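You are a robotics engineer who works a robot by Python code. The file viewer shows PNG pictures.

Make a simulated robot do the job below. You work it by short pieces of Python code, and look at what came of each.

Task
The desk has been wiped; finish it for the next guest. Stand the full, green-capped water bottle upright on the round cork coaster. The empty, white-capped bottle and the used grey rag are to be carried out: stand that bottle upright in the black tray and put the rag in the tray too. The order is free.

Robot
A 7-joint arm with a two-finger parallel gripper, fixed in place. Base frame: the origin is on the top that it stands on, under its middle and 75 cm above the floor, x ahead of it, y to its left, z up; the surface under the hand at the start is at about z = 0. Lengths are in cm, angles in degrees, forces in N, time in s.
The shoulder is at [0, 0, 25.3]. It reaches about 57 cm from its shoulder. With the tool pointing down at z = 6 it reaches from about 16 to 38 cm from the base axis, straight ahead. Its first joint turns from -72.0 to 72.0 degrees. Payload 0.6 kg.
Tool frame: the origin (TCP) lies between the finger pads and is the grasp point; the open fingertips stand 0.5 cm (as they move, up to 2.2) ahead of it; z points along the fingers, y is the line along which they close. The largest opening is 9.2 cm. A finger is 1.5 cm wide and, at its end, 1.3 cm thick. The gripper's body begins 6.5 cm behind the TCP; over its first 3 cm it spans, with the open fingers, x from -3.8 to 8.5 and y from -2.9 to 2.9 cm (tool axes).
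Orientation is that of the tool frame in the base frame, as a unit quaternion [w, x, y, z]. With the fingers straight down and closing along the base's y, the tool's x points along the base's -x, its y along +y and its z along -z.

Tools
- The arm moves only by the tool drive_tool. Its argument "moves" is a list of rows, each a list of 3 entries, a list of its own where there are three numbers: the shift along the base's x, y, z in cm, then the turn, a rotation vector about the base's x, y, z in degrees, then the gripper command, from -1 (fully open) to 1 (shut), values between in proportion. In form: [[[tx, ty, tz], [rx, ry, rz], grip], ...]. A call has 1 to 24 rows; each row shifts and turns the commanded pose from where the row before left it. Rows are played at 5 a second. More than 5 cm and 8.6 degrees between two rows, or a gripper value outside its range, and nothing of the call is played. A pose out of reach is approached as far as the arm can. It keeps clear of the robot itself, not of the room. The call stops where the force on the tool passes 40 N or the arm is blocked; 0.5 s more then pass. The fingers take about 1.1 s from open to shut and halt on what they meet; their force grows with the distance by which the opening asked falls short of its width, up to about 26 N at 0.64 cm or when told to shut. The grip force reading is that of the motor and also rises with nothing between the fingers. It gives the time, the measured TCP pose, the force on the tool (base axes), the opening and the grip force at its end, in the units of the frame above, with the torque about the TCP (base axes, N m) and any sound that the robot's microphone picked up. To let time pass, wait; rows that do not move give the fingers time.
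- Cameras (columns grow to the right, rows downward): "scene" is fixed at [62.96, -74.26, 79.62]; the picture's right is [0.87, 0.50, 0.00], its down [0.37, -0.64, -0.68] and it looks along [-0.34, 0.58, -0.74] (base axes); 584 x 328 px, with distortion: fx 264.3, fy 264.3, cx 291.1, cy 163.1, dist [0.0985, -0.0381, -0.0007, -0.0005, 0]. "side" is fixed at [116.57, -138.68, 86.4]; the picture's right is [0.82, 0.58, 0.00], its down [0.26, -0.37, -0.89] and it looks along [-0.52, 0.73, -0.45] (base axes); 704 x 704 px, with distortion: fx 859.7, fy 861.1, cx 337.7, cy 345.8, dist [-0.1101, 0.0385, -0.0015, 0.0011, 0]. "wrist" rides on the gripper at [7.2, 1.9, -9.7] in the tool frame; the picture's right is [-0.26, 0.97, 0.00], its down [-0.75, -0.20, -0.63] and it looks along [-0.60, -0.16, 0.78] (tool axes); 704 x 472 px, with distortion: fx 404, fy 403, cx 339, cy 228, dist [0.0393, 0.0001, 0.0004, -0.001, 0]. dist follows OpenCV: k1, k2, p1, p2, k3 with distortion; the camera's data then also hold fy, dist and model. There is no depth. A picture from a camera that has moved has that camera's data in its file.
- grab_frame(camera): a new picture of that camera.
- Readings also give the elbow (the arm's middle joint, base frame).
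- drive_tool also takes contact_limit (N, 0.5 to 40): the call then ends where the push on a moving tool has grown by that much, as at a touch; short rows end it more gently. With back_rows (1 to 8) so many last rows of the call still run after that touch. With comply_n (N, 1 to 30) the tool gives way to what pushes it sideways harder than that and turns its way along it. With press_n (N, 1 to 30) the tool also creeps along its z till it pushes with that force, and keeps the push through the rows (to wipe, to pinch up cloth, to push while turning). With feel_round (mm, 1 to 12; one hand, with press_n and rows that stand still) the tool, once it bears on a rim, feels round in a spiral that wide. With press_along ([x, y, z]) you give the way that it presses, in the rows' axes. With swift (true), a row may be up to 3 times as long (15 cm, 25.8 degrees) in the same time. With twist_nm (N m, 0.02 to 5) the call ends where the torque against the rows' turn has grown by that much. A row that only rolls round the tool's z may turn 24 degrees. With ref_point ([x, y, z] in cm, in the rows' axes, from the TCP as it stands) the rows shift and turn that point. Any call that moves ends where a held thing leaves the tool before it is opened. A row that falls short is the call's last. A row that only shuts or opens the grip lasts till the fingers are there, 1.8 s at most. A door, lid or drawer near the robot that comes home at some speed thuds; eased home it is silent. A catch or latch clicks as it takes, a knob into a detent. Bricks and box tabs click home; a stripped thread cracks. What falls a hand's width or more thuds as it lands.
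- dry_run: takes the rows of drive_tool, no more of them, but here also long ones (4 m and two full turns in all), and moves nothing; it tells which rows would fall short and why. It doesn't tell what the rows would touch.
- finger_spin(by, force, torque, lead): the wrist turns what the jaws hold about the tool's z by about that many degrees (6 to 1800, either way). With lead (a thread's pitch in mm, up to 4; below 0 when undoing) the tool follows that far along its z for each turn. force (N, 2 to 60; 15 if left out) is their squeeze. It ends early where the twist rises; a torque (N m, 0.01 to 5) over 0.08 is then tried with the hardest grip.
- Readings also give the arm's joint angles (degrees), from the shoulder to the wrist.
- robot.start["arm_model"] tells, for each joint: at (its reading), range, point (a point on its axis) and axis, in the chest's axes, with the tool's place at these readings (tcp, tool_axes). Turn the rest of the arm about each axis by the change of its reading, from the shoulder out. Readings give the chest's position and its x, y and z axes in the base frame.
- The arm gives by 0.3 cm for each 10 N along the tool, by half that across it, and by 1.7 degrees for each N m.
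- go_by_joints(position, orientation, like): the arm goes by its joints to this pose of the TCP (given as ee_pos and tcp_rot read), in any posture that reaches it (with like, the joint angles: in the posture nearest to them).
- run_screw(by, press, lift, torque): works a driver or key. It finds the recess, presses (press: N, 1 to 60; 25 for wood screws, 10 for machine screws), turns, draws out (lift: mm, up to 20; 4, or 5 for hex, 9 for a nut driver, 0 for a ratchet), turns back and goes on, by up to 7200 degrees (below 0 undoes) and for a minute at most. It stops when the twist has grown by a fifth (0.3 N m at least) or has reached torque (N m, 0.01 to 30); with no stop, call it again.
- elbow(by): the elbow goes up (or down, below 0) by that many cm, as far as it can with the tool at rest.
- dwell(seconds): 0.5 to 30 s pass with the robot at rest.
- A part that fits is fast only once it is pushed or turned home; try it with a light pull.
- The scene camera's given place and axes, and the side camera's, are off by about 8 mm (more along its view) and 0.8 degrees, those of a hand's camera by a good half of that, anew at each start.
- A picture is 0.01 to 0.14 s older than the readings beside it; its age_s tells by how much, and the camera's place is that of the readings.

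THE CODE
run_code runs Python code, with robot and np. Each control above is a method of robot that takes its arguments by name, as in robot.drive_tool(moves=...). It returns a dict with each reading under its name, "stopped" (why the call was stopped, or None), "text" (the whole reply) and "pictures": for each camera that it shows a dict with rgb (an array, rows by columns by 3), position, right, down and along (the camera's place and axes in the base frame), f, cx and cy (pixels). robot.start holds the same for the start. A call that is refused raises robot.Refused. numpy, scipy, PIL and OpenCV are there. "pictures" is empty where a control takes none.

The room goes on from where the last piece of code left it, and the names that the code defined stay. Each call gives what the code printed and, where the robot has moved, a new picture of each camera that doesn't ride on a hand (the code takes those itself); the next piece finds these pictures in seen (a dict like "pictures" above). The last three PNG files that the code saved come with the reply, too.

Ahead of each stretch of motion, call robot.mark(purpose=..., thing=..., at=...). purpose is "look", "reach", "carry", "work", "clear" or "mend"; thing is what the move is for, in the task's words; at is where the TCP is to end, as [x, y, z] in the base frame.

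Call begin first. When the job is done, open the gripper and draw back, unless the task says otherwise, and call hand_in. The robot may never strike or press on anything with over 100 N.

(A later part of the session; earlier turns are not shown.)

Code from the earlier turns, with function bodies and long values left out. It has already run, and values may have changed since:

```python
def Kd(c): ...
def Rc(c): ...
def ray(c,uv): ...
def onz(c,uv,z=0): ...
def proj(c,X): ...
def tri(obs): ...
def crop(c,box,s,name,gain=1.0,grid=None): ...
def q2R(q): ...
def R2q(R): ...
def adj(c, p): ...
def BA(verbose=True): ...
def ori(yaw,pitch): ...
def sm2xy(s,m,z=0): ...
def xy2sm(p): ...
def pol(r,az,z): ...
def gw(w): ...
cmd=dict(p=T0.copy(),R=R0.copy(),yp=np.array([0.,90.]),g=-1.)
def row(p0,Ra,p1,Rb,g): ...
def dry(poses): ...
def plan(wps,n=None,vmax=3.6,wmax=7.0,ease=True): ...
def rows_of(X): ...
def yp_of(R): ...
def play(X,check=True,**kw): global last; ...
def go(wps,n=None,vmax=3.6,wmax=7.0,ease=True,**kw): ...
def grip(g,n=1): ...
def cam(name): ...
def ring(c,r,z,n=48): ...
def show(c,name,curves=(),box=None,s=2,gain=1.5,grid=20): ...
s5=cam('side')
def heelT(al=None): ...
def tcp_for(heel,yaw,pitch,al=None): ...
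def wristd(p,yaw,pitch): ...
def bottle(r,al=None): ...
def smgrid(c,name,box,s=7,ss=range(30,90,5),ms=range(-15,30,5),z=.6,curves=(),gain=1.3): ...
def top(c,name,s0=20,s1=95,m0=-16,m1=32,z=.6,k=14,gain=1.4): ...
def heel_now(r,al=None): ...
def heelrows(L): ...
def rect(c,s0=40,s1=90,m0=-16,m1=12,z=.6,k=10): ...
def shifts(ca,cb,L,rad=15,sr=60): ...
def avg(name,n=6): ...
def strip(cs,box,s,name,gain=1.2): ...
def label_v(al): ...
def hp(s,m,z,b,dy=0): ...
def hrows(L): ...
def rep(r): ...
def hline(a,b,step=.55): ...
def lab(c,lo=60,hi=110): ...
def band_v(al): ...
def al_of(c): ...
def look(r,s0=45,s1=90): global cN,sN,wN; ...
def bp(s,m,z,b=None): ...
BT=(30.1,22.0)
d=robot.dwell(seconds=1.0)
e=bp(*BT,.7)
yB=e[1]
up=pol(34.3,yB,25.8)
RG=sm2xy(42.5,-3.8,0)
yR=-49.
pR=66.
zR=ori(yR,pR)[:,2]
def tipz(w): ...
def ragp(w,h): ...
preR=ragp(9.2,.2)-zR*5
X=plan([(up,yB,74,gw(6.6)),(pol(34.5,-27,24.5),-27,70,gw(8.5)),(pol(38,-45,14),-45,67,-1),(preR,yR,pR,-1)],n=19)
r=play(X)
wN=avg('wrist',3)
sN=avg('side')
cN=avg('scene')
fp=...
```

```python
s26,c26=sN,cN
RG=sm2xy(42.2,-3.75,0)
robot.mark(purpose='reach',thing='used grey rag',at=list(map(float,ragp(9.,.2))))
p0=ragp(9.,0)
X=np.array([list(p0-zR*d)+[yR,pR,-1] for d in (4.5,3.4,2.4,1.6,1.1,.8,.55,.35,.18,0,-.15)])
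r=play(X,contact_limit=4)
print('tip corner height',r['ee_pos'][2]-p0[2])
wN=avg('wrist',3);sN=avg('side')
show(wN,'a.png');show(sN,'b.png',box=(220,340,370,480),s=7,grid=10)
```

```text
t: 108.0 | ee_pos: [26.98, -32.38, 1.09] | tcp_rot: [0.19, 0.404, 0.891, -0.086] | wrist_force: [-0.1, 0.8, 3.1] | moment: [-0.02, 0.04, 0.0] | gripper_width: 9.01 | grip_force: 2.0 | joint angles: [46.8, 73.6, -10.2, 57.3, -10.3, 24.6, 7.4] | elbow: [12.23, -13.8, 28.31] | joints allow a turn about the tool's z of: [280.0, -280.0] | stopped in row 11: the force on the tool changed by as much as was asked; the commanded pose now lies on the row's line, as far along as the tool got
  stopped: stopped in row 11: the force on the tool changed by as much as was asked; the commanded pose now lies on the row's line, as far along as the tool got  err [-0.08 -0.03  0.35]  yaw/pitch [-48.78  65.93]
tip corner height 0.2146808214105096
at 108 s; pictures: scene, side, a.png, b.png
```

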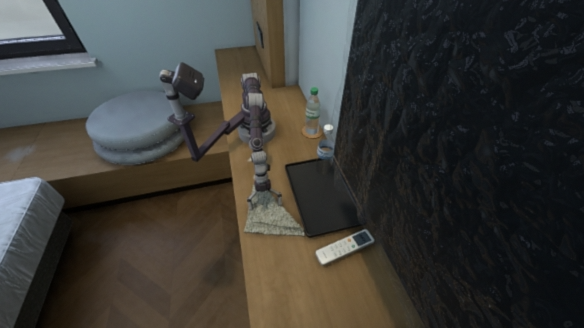

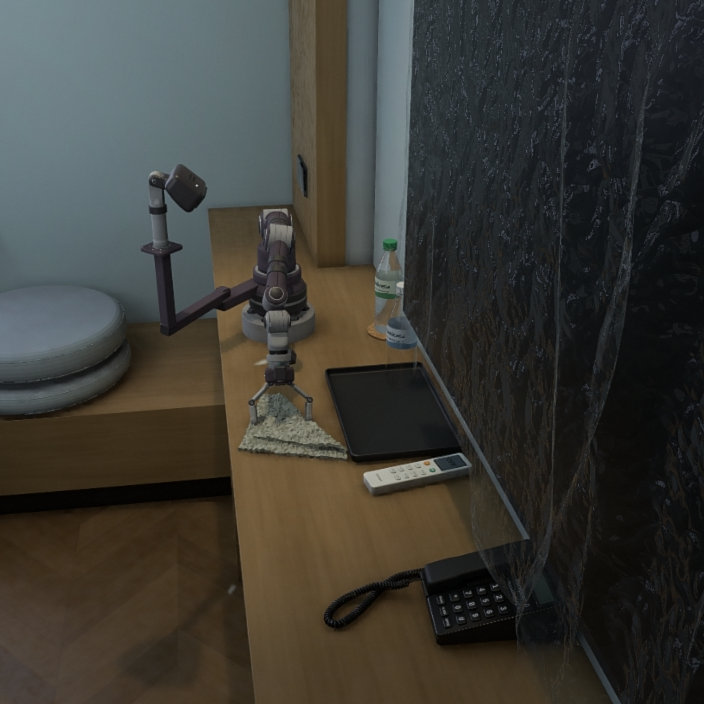

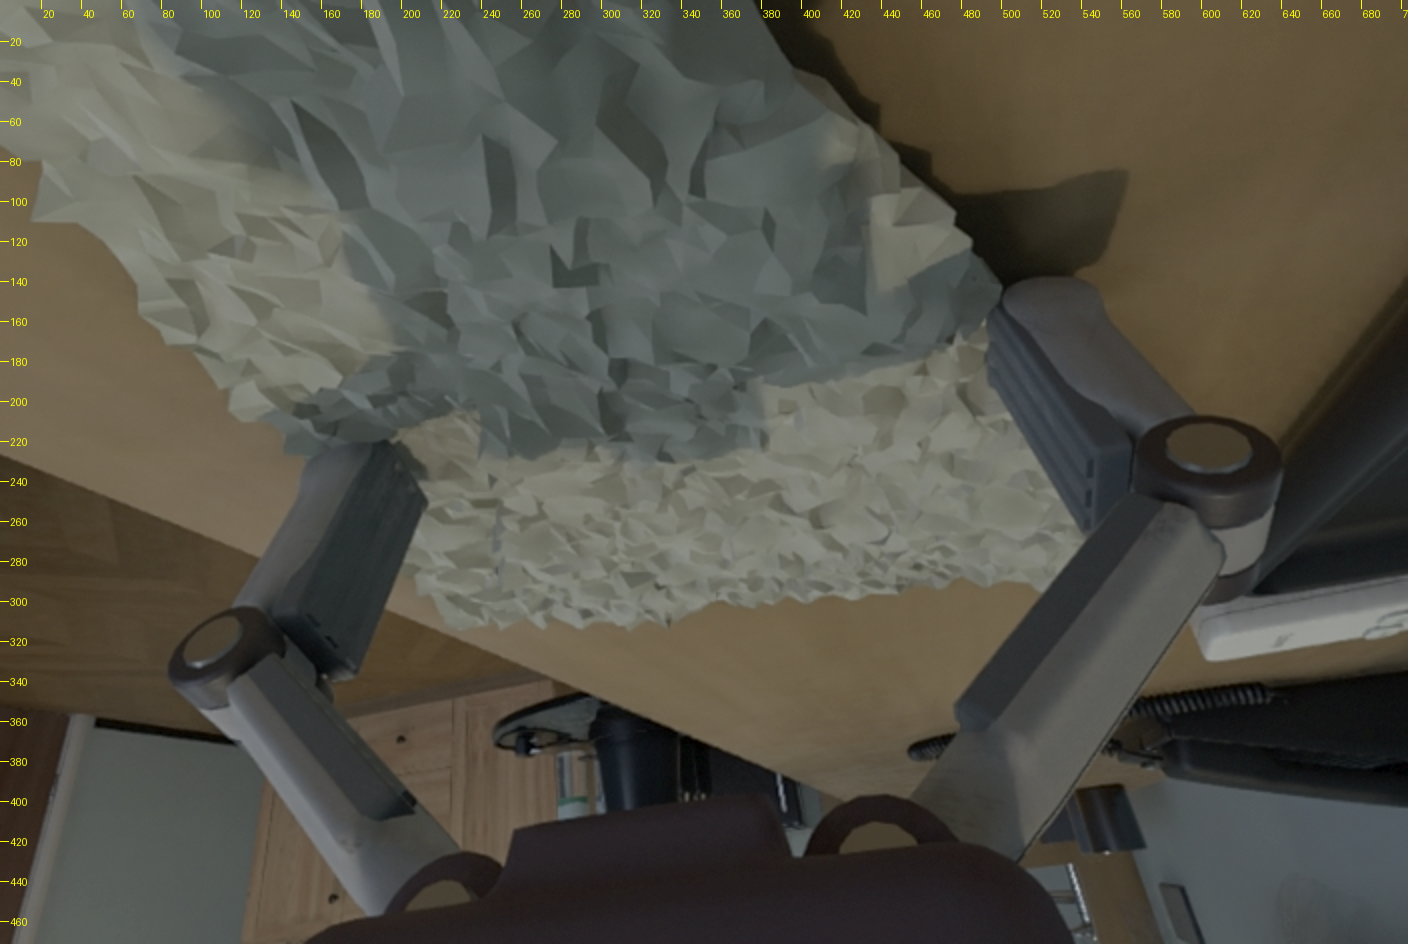

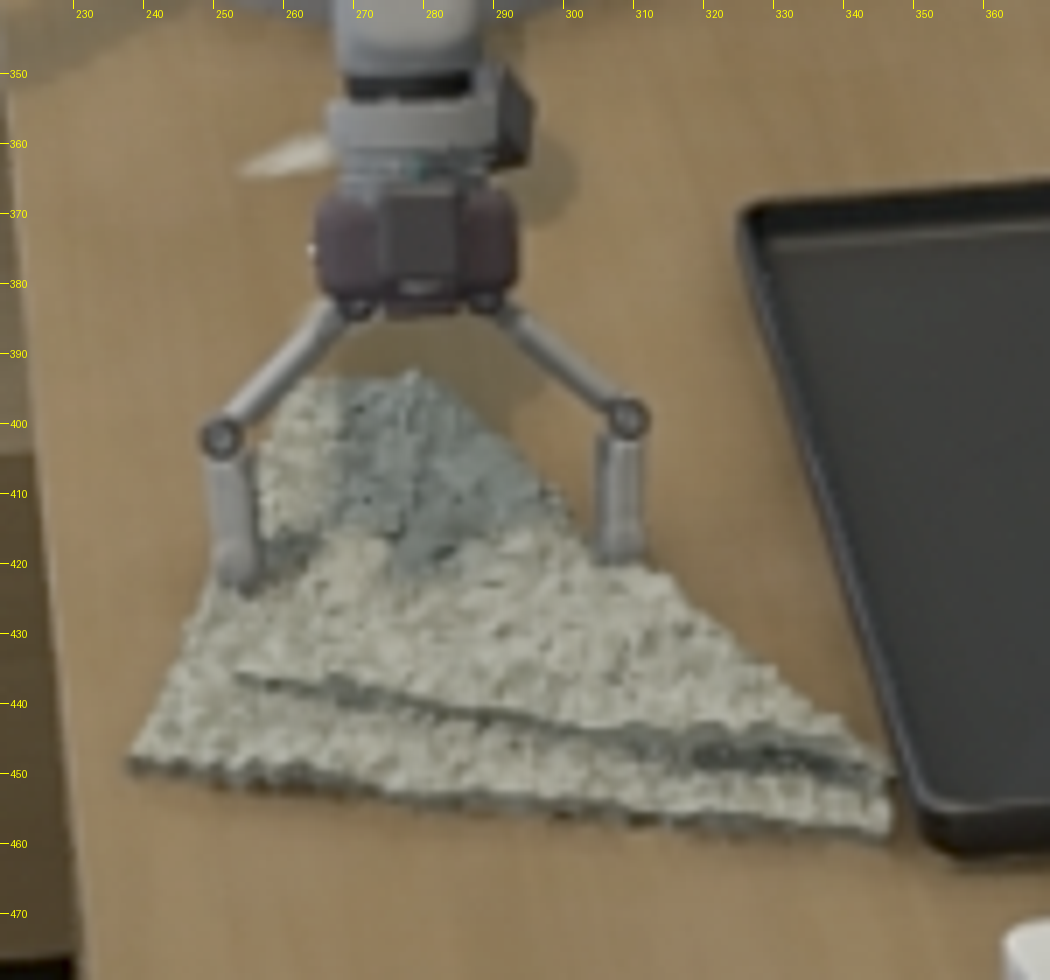

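```python
ws=[8.6,8.2,7.8,7.4,7.0,6.55,6.1,5.6,5.0,4.3,3.5,2.6,1.7,.8,0,0,0]
wl=np.r_[9.0,ws]; wd=(wl[:-1]*.6+wl[1:]*.4)
p1=cmd['p'].copy();yp=cmd['yp'].copy();cmd['R']=ori(*yp)
X=np.array([list(p1-zR*.92*(tipz(max(w_,1.5))-tipz(9.)))+list(yp)+[gw(w)] for w,w_ in zip(ws,wd)])
robot.mark(purpose='reach',thing='used grey rag',at=list(map(float,X[-1,:3])))
r=play(X,press_n=5)
wN=avg('wrist',3);sN=avg('side');cN=avg('scene')
show(wN,'a.png');show(sN,'b.png',box=(220,340,370,480),s=7,grid=10);top(cN,'c.png',s0=18,s1=68,k=20)
```

```text
t: 112.6 | ee_pos: [26.68, -32.08, 2.71] | tcp_rot: [0.19, 0.406, 0.89, -0.086] | wrist_force: [-0.2, -1.0, 6.0] | mean force: [-0.02, -1.07, 6.07] | moment: [-0.04, 0.0, -0.05] | gripper_width: 1.4 | grip_force: 24.3 | joint angles: [46.1, 68.5, -10.7, 63.5, -10.4, 23.5, 7.3] | elbow: [12.37, -13.88, 30.2] | joints allow a turn about the tool's z of: [230.0, -270.0]
  stopped: None  err [ 0.09 -0.15  0.3 ]  yaw/pitch [-49.03  65.93]
at 113 s; pictures: scene, side, a.png, b.png, c.png
```

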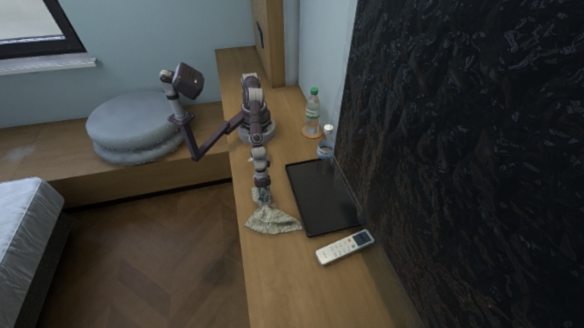

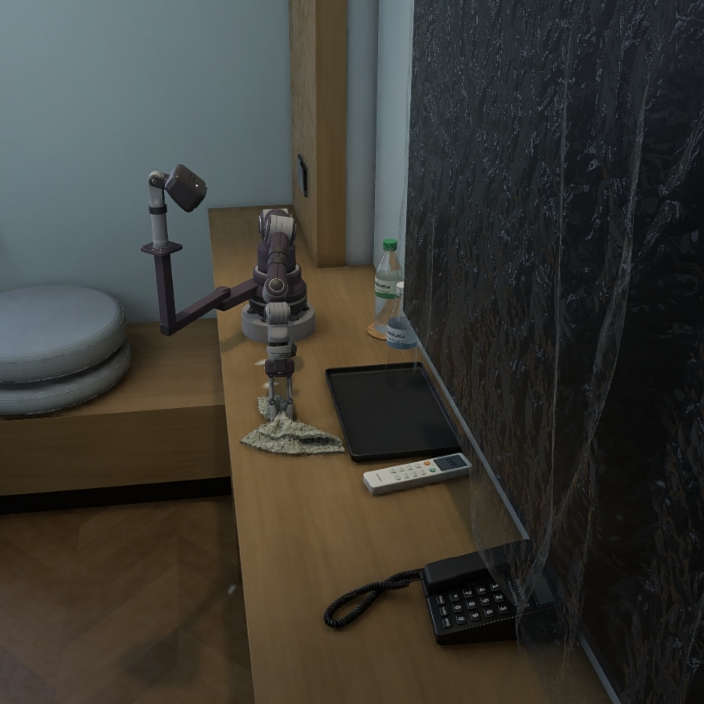

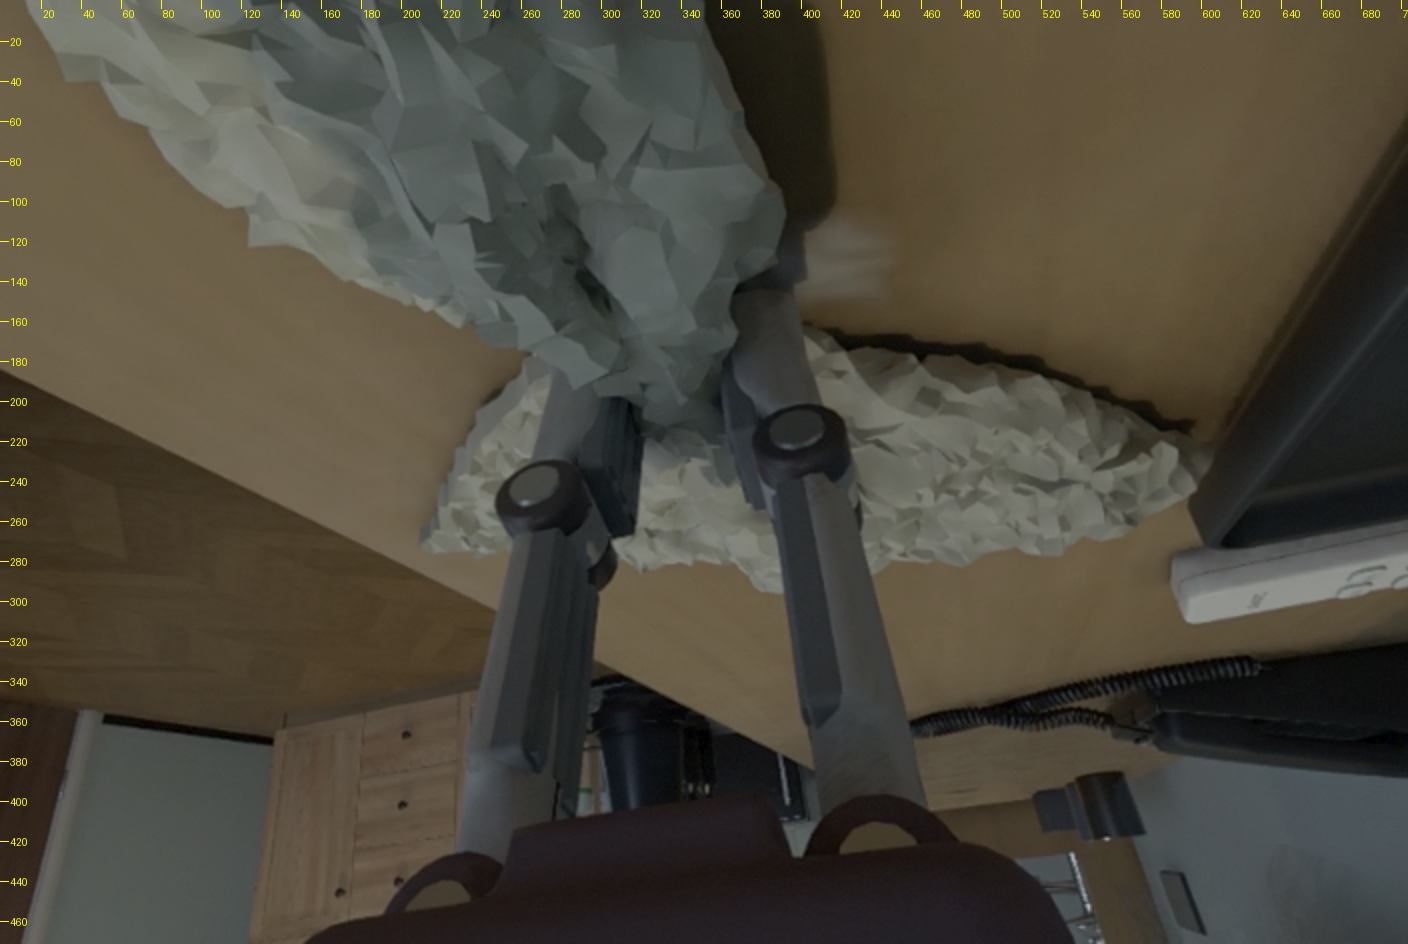

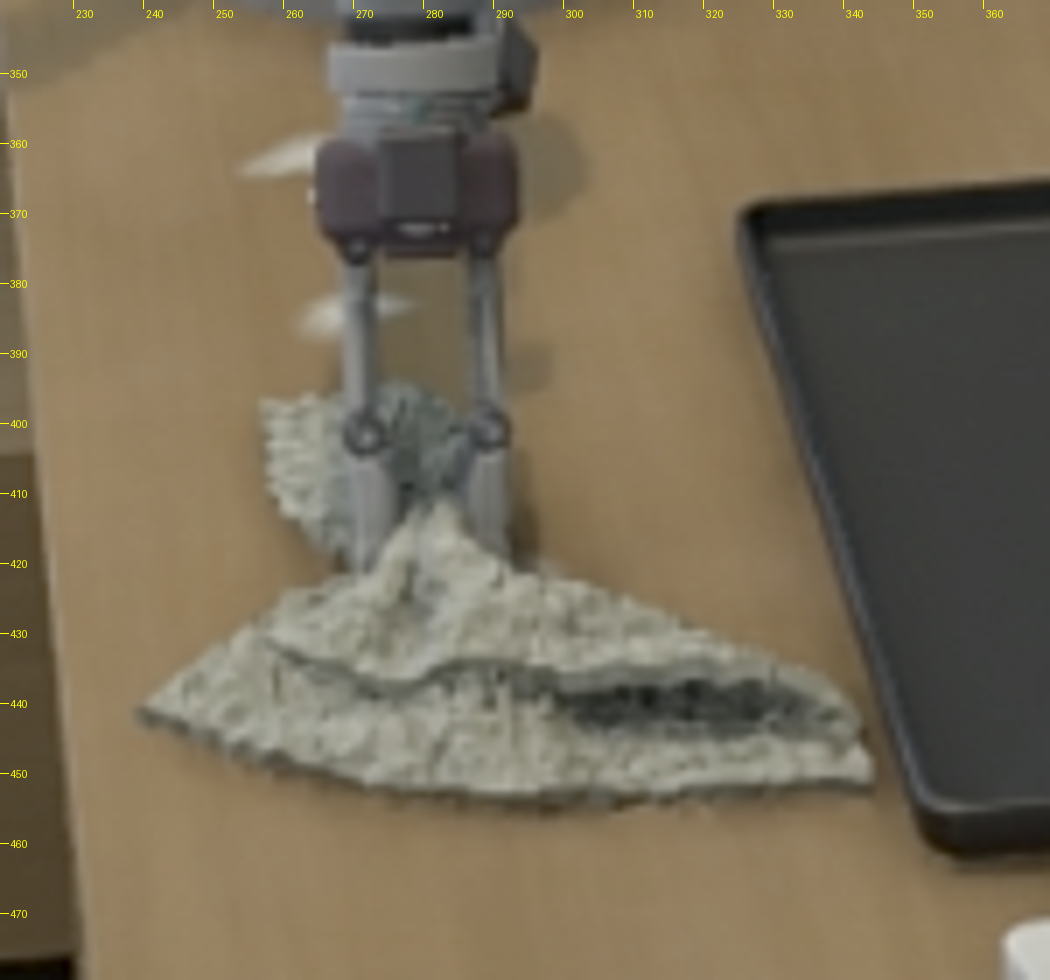

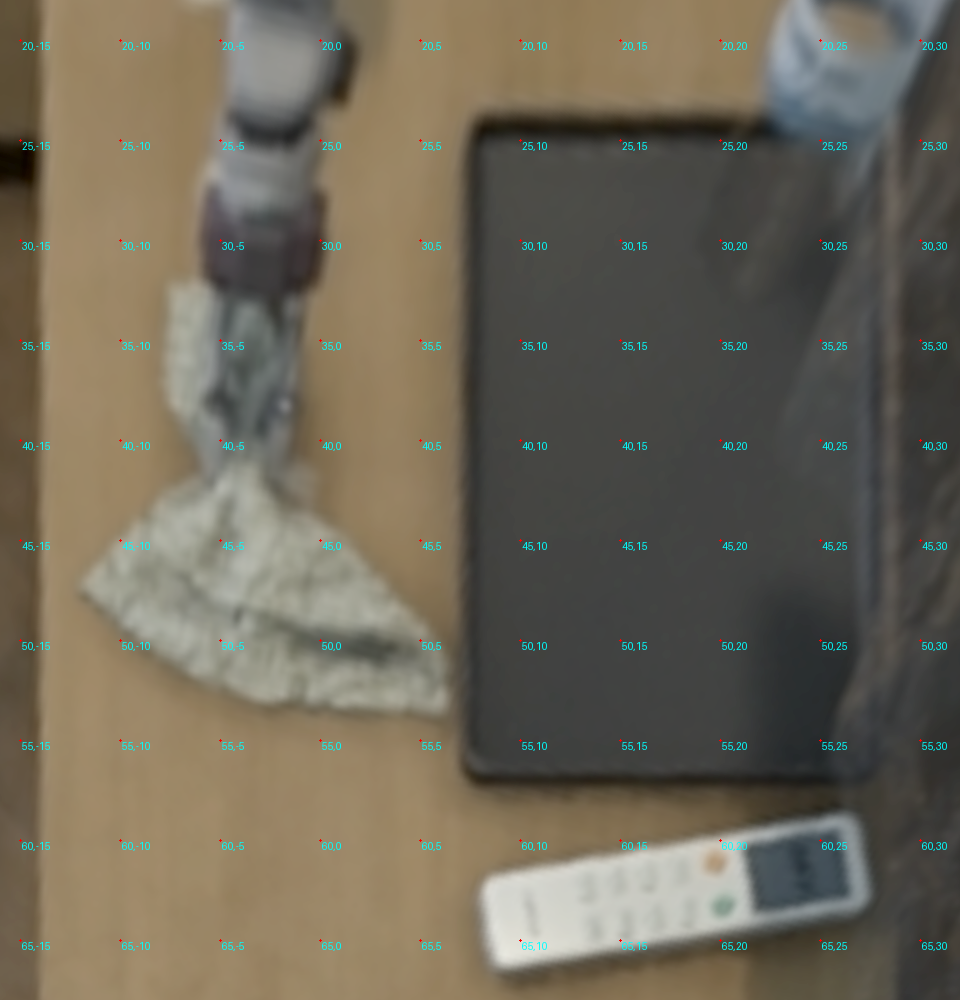

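```python
cmd['p']=np.array(last['ee_pos'])+[0,0,-.1]
robot.mark(purpose='carry',thing='used grey rag',at=list(map(float,sm2xy(42.5,16,3.8))))
r=go([(sm2xy(41.8,-3.6,9),-49,65,1),(sm2xy(42.5,-1.5,18.5),-47,62,1)],n=11)
wN=avg('wrist',3);sN=avg('side');cN=avg('scene')
show(wN,'a.png');show(sN,'b.png',box=(220,290,370,460),s=7,grid=10);show(cN,'c.png',box=(230,150,320,250),s=11,grid=10)
```

```text
t: 115.5 | ee_pos: [28.97, -30.88, 18.2] | tcp_rot: [0.22, 0.388, 0.89, -0.096] | wrist_force: [0.2, 0.7, 0.0] | moment: [0.01, 0.0, -0.13] | gripper_width: 1.4 | grip_force: 24.5 | joint angles: [42.7, 44.6, -10.4, 60.9, -11.2, 46.4, 8.9] | elbow: [10.93, -10.56, 37.48] | joints allow a turn about the tool's z of: [240.0, -240.0]
  stopped: None  err [-0.02  0.23 -0.3 ]  yaw/pitch [-47.11  62.23]
at 115 s; pictures: scene, side, a.png, b.png, c.png
```

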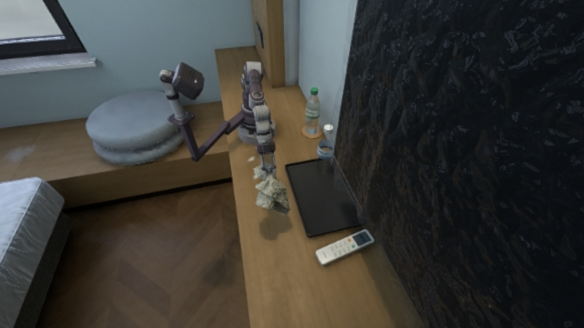

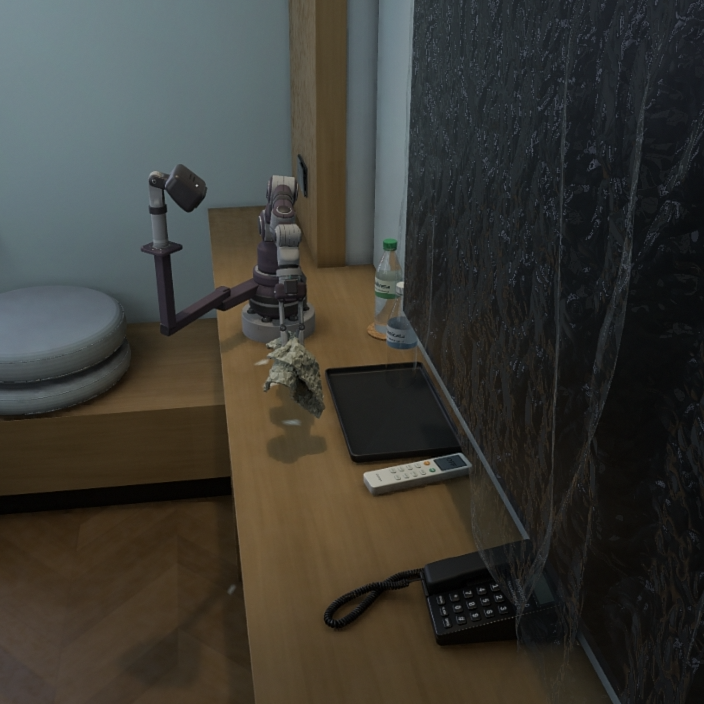

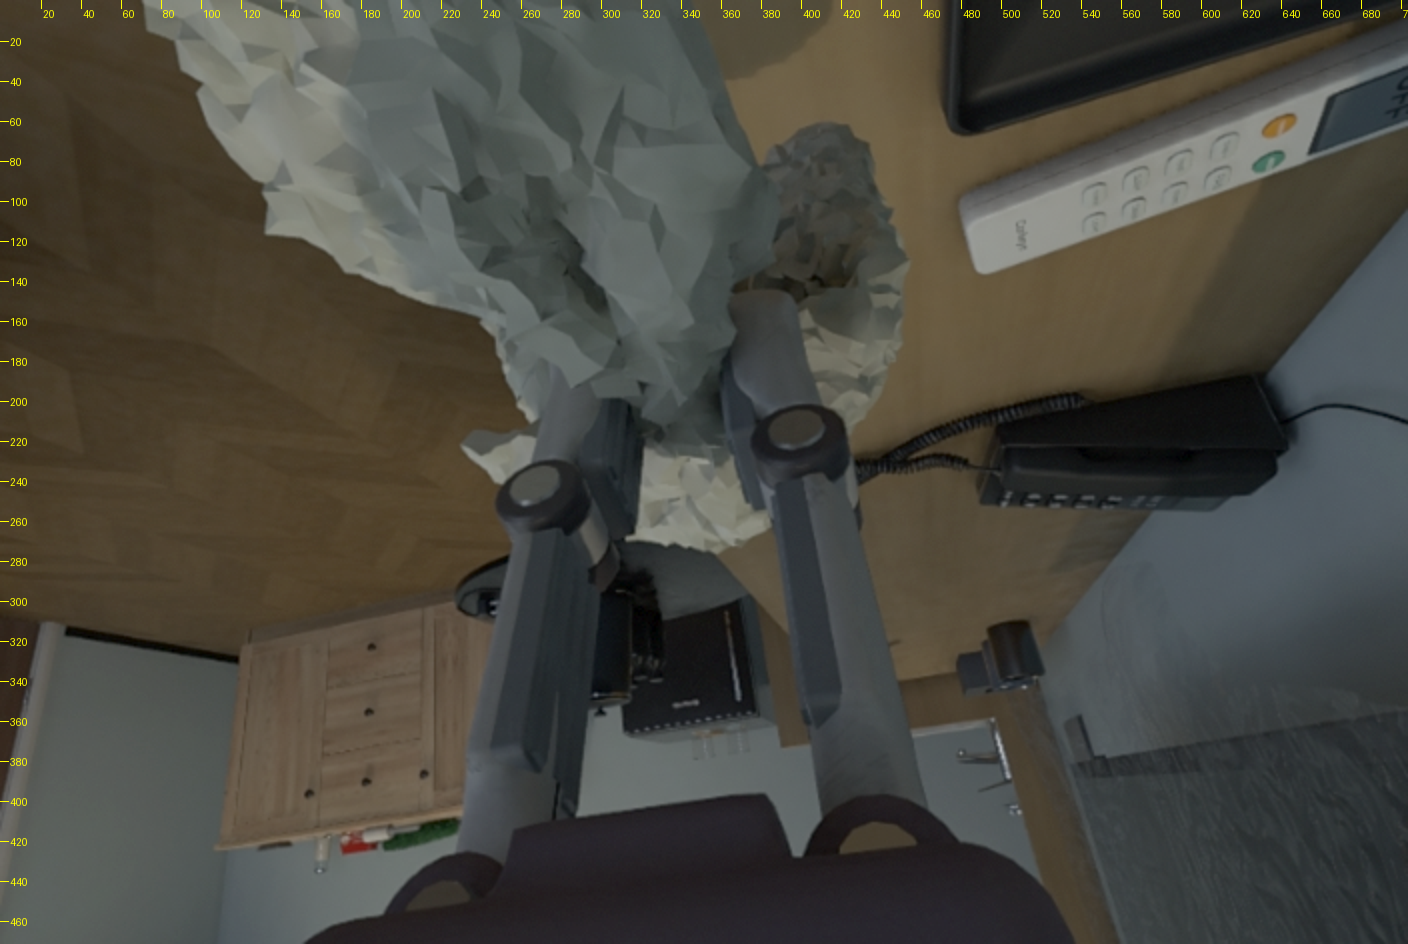

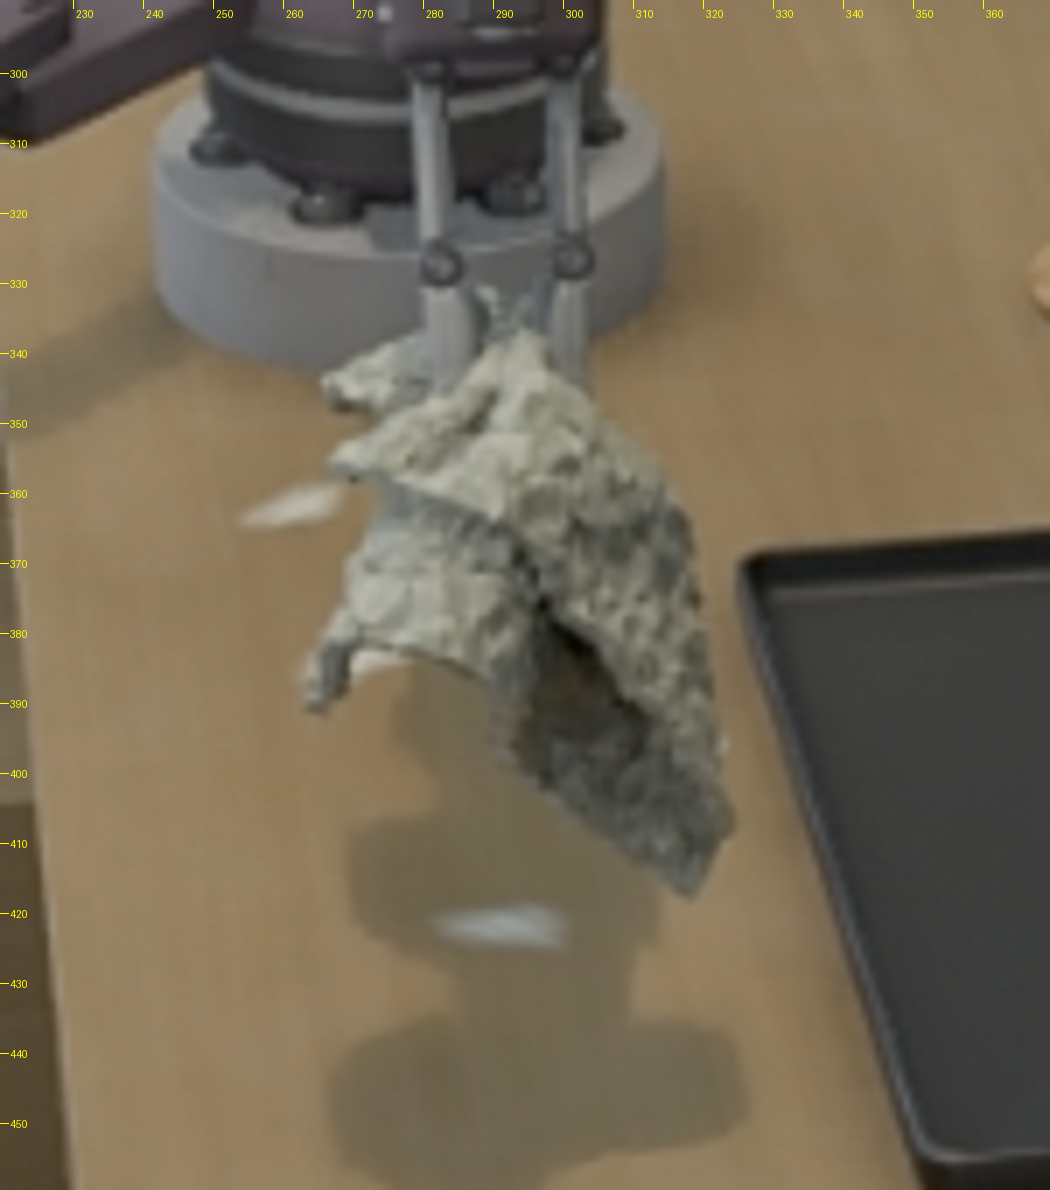

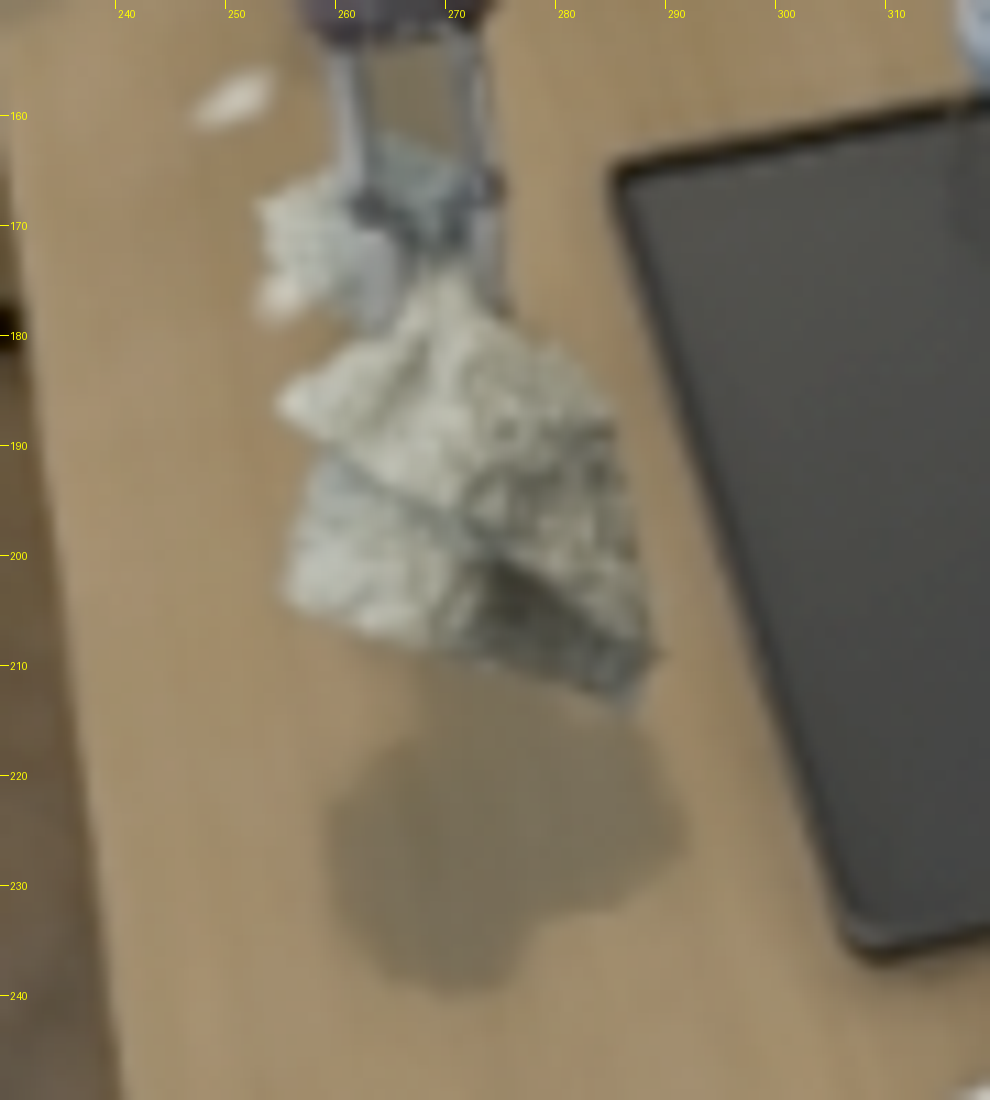

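```python
dC,er=tri([(sN,(318,417.5)),(cN,(286.5,213.5)),(wN,(415,61))]);print(xy2sm(dC),er)
print('a',xy2sm(tri([(sN,(265.5,344)),(cN,(253,168))])[0]),'f',xy2sm(tri([(sN,(266.5,355)),(cN,(254.7,186)),(wN,(230,218))])[0]))
zc=18.5+max(0,3.6-dC[2]);print(zc)
robot.mark(purpose='carry',thing='used grey rag',at=list(map(float,sm2xy(42.5,16.3,4.2))))
r=go([(sm2xy(43,4,zc),-40,62,1),(sm2xy(43,11.5,zc),-29,61.5,1),(sm2xy(43,15.8,17),-22.5,61,1)],n=12)
wN=avg('wrist',3);sN=avg('side');cN=avg('scene')
show(wN,'a.png');show(sN,'b.png',box=(320,240,480,470),s=5,grid=10);show(cN,'c.png',box=(275,110,375,245),s=8,grid=10)
```

```text
[50.14  2.32  5.88] [0.13, 0.25, 0.34]
a [34.34 -5.56 13.23] f [44.58 -6.18 16.12]
18.5
t: 118.6 | ee_pos: [41.66, -19.1, 16.79] | tcp_rot: [0.245, 0.191, 0.949, -0.047] | wrist_force: [0.2, -0.1, -0.6] | moment: [-0.02, -0.02, -0.15] | gripper_width: 1.4 | grip_force: 23.7 | joint angles: [25.2, 62.1, -3.9, 32.8, -9.6, 55.9, 5.9] | elbow: [15.74, -7.63, 32.12] | joints allow a turn about the tool's z of: [200.0, -200.0]
  stopped: None  err [ 0.08  0.13 -0.21]  yaw/pitch [-22.69  61.1 ]
at 119 s; pictures: scene, side, a.png, b.png, c.png
```

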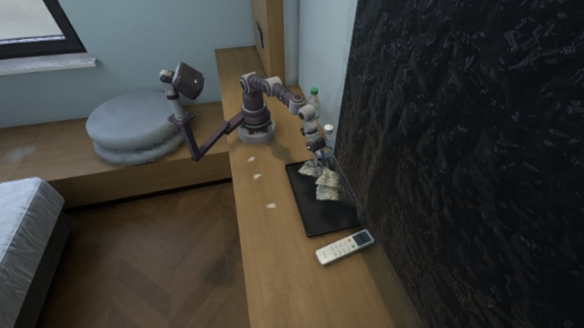

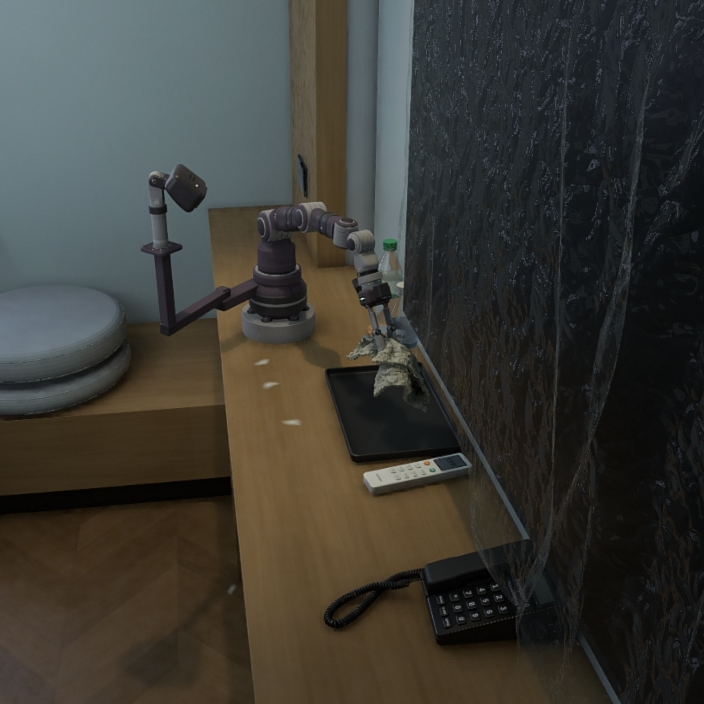

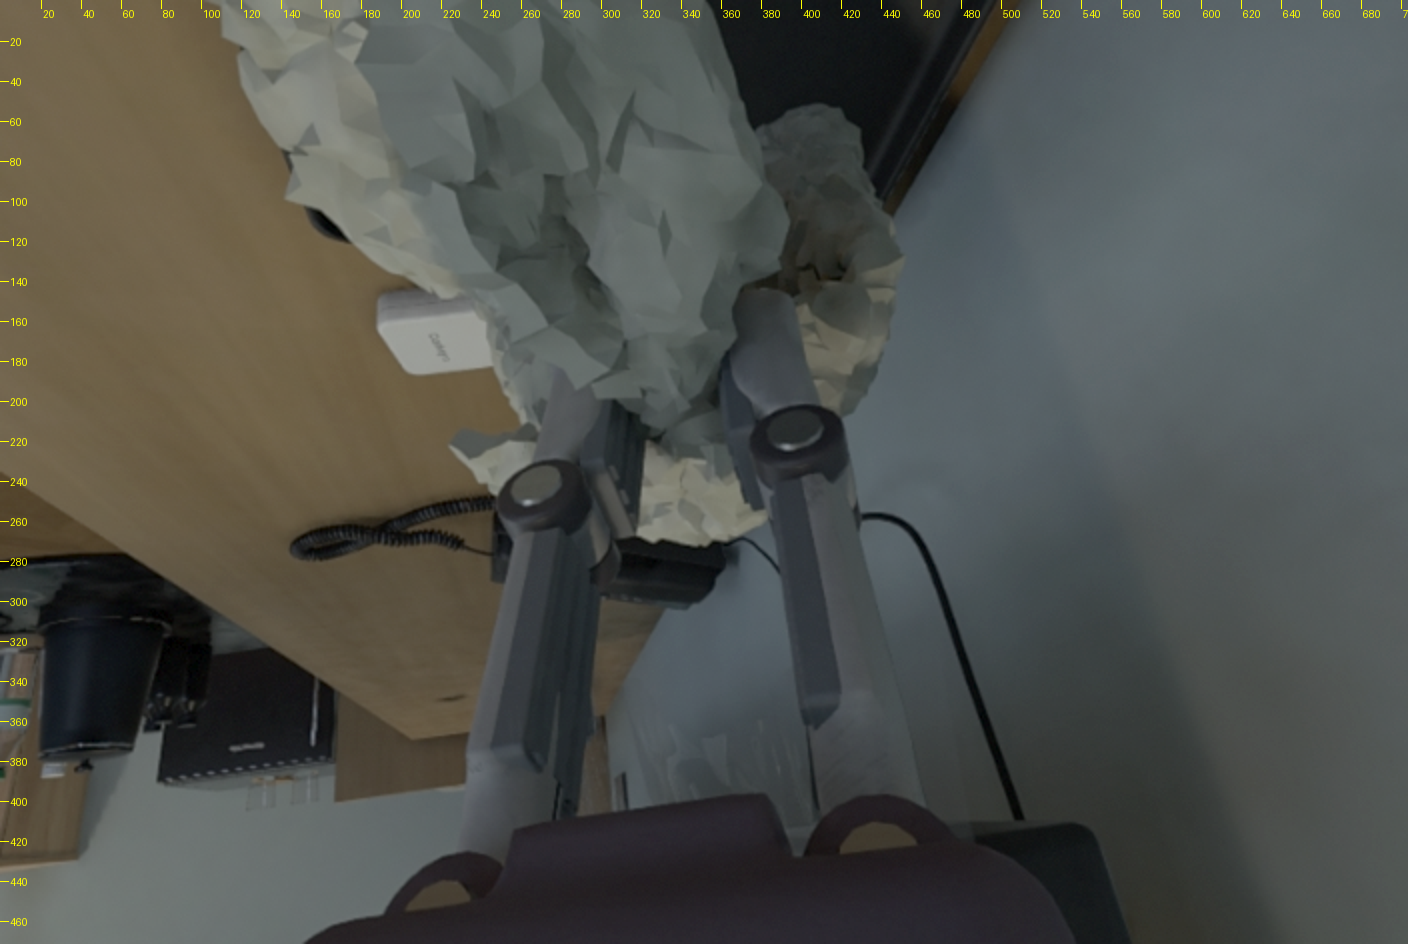

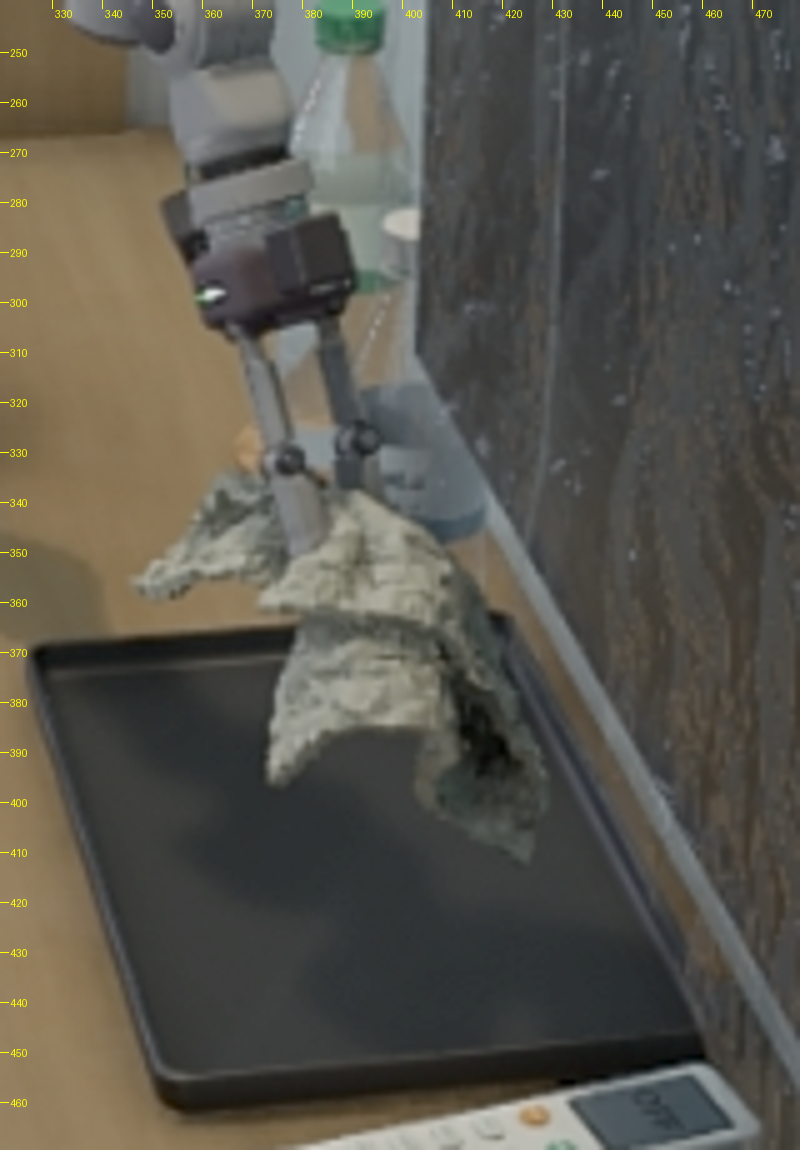

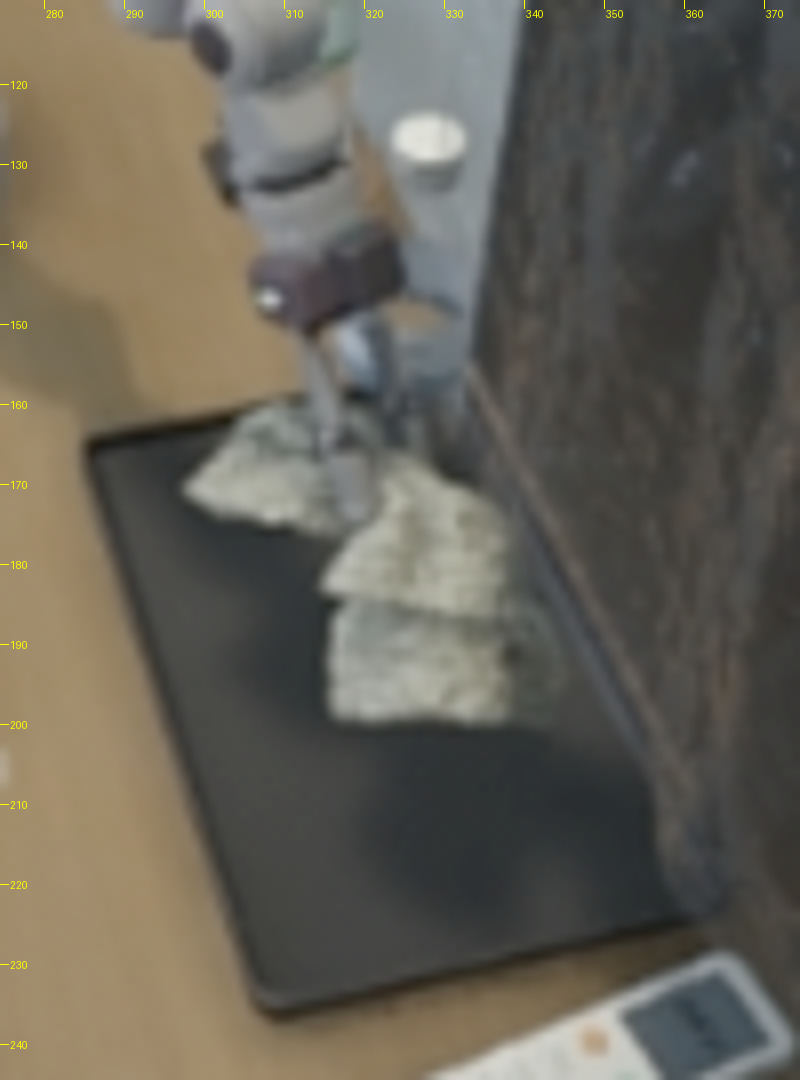

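```python
PT=sm2xy(42.0,16.2,4.0)
robot.mark(purpose='carry',thing='used grey rag',at=list(map(float,PT)))
print('camera',xy2sm(PT+ori(-26,63)@[7.2,1.9,-9.7]))
r=go([(sm2xy(43,16.0,13),-25,61.5,1),(sm2xy(42.1,16.2,6.0),-26,63,1)],n=10)
assert not r['stopped']
r=go([(PT,-26,63,1)],n=4,contact_limit=4)
wN=avg('wrist',3);sN=avg('side');cN=avg('scene')
show(wN,'a.png');show(sN,'b.png',box=(320,290,480,470),s=6,grid=10);top(cN,'c.png',s0=18,s1=68,m0=0,k=20,z=1.6)
```

```text
camera [31.15 14.47  9.37]
t: 121.3 | ee_pos: [41.04, -18.11, 5.72] | tcp_rot: [0.226, 0.218, 0.948, -0.05] | wrist_force: [0.2, -0.3, 0.1] | moment: [0.0, 0.03, -0.06] | gripper_width: 1.4 | grip_force: 23.3 | joint angles: [21.8, 72.2, -6.4, 45.6, -5.8, 35.3, 8.1] | elbow: [17.02, -7.34, 28.99] | joints allow a turn about the tool's z of: [220.0, -230.0]
  stopped: None  err [-0.18  0.2  -0.28]  yaw/pitch [-25.85  63.23]
t: 122.8 | ee_pos: [41.09, -18.17, 3.79] | tcp_rot: [0.227, 0.218, 0.948, -0.049] | wrist_force: [-0.3, -0.2, 0.8] | moment: [-0.02, 0.02, -0.11] | gripper_width: 1.4 | grip_force: 22.9 | joint angles: [21.9, 76.6, -6.2, 43.0, -5.4, 33.5, 8.1] | elbow: [17.46, -7.44, 27.51] | joints allow a turn about the tool's z of: [220.0, -230.0]
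  stopped: None  err [-0.06  0.07 -0.21]  yaw/pitch [-25.82  63.15]
at 123 s; pictures: scene, side, a.png, b.png, c.png
```

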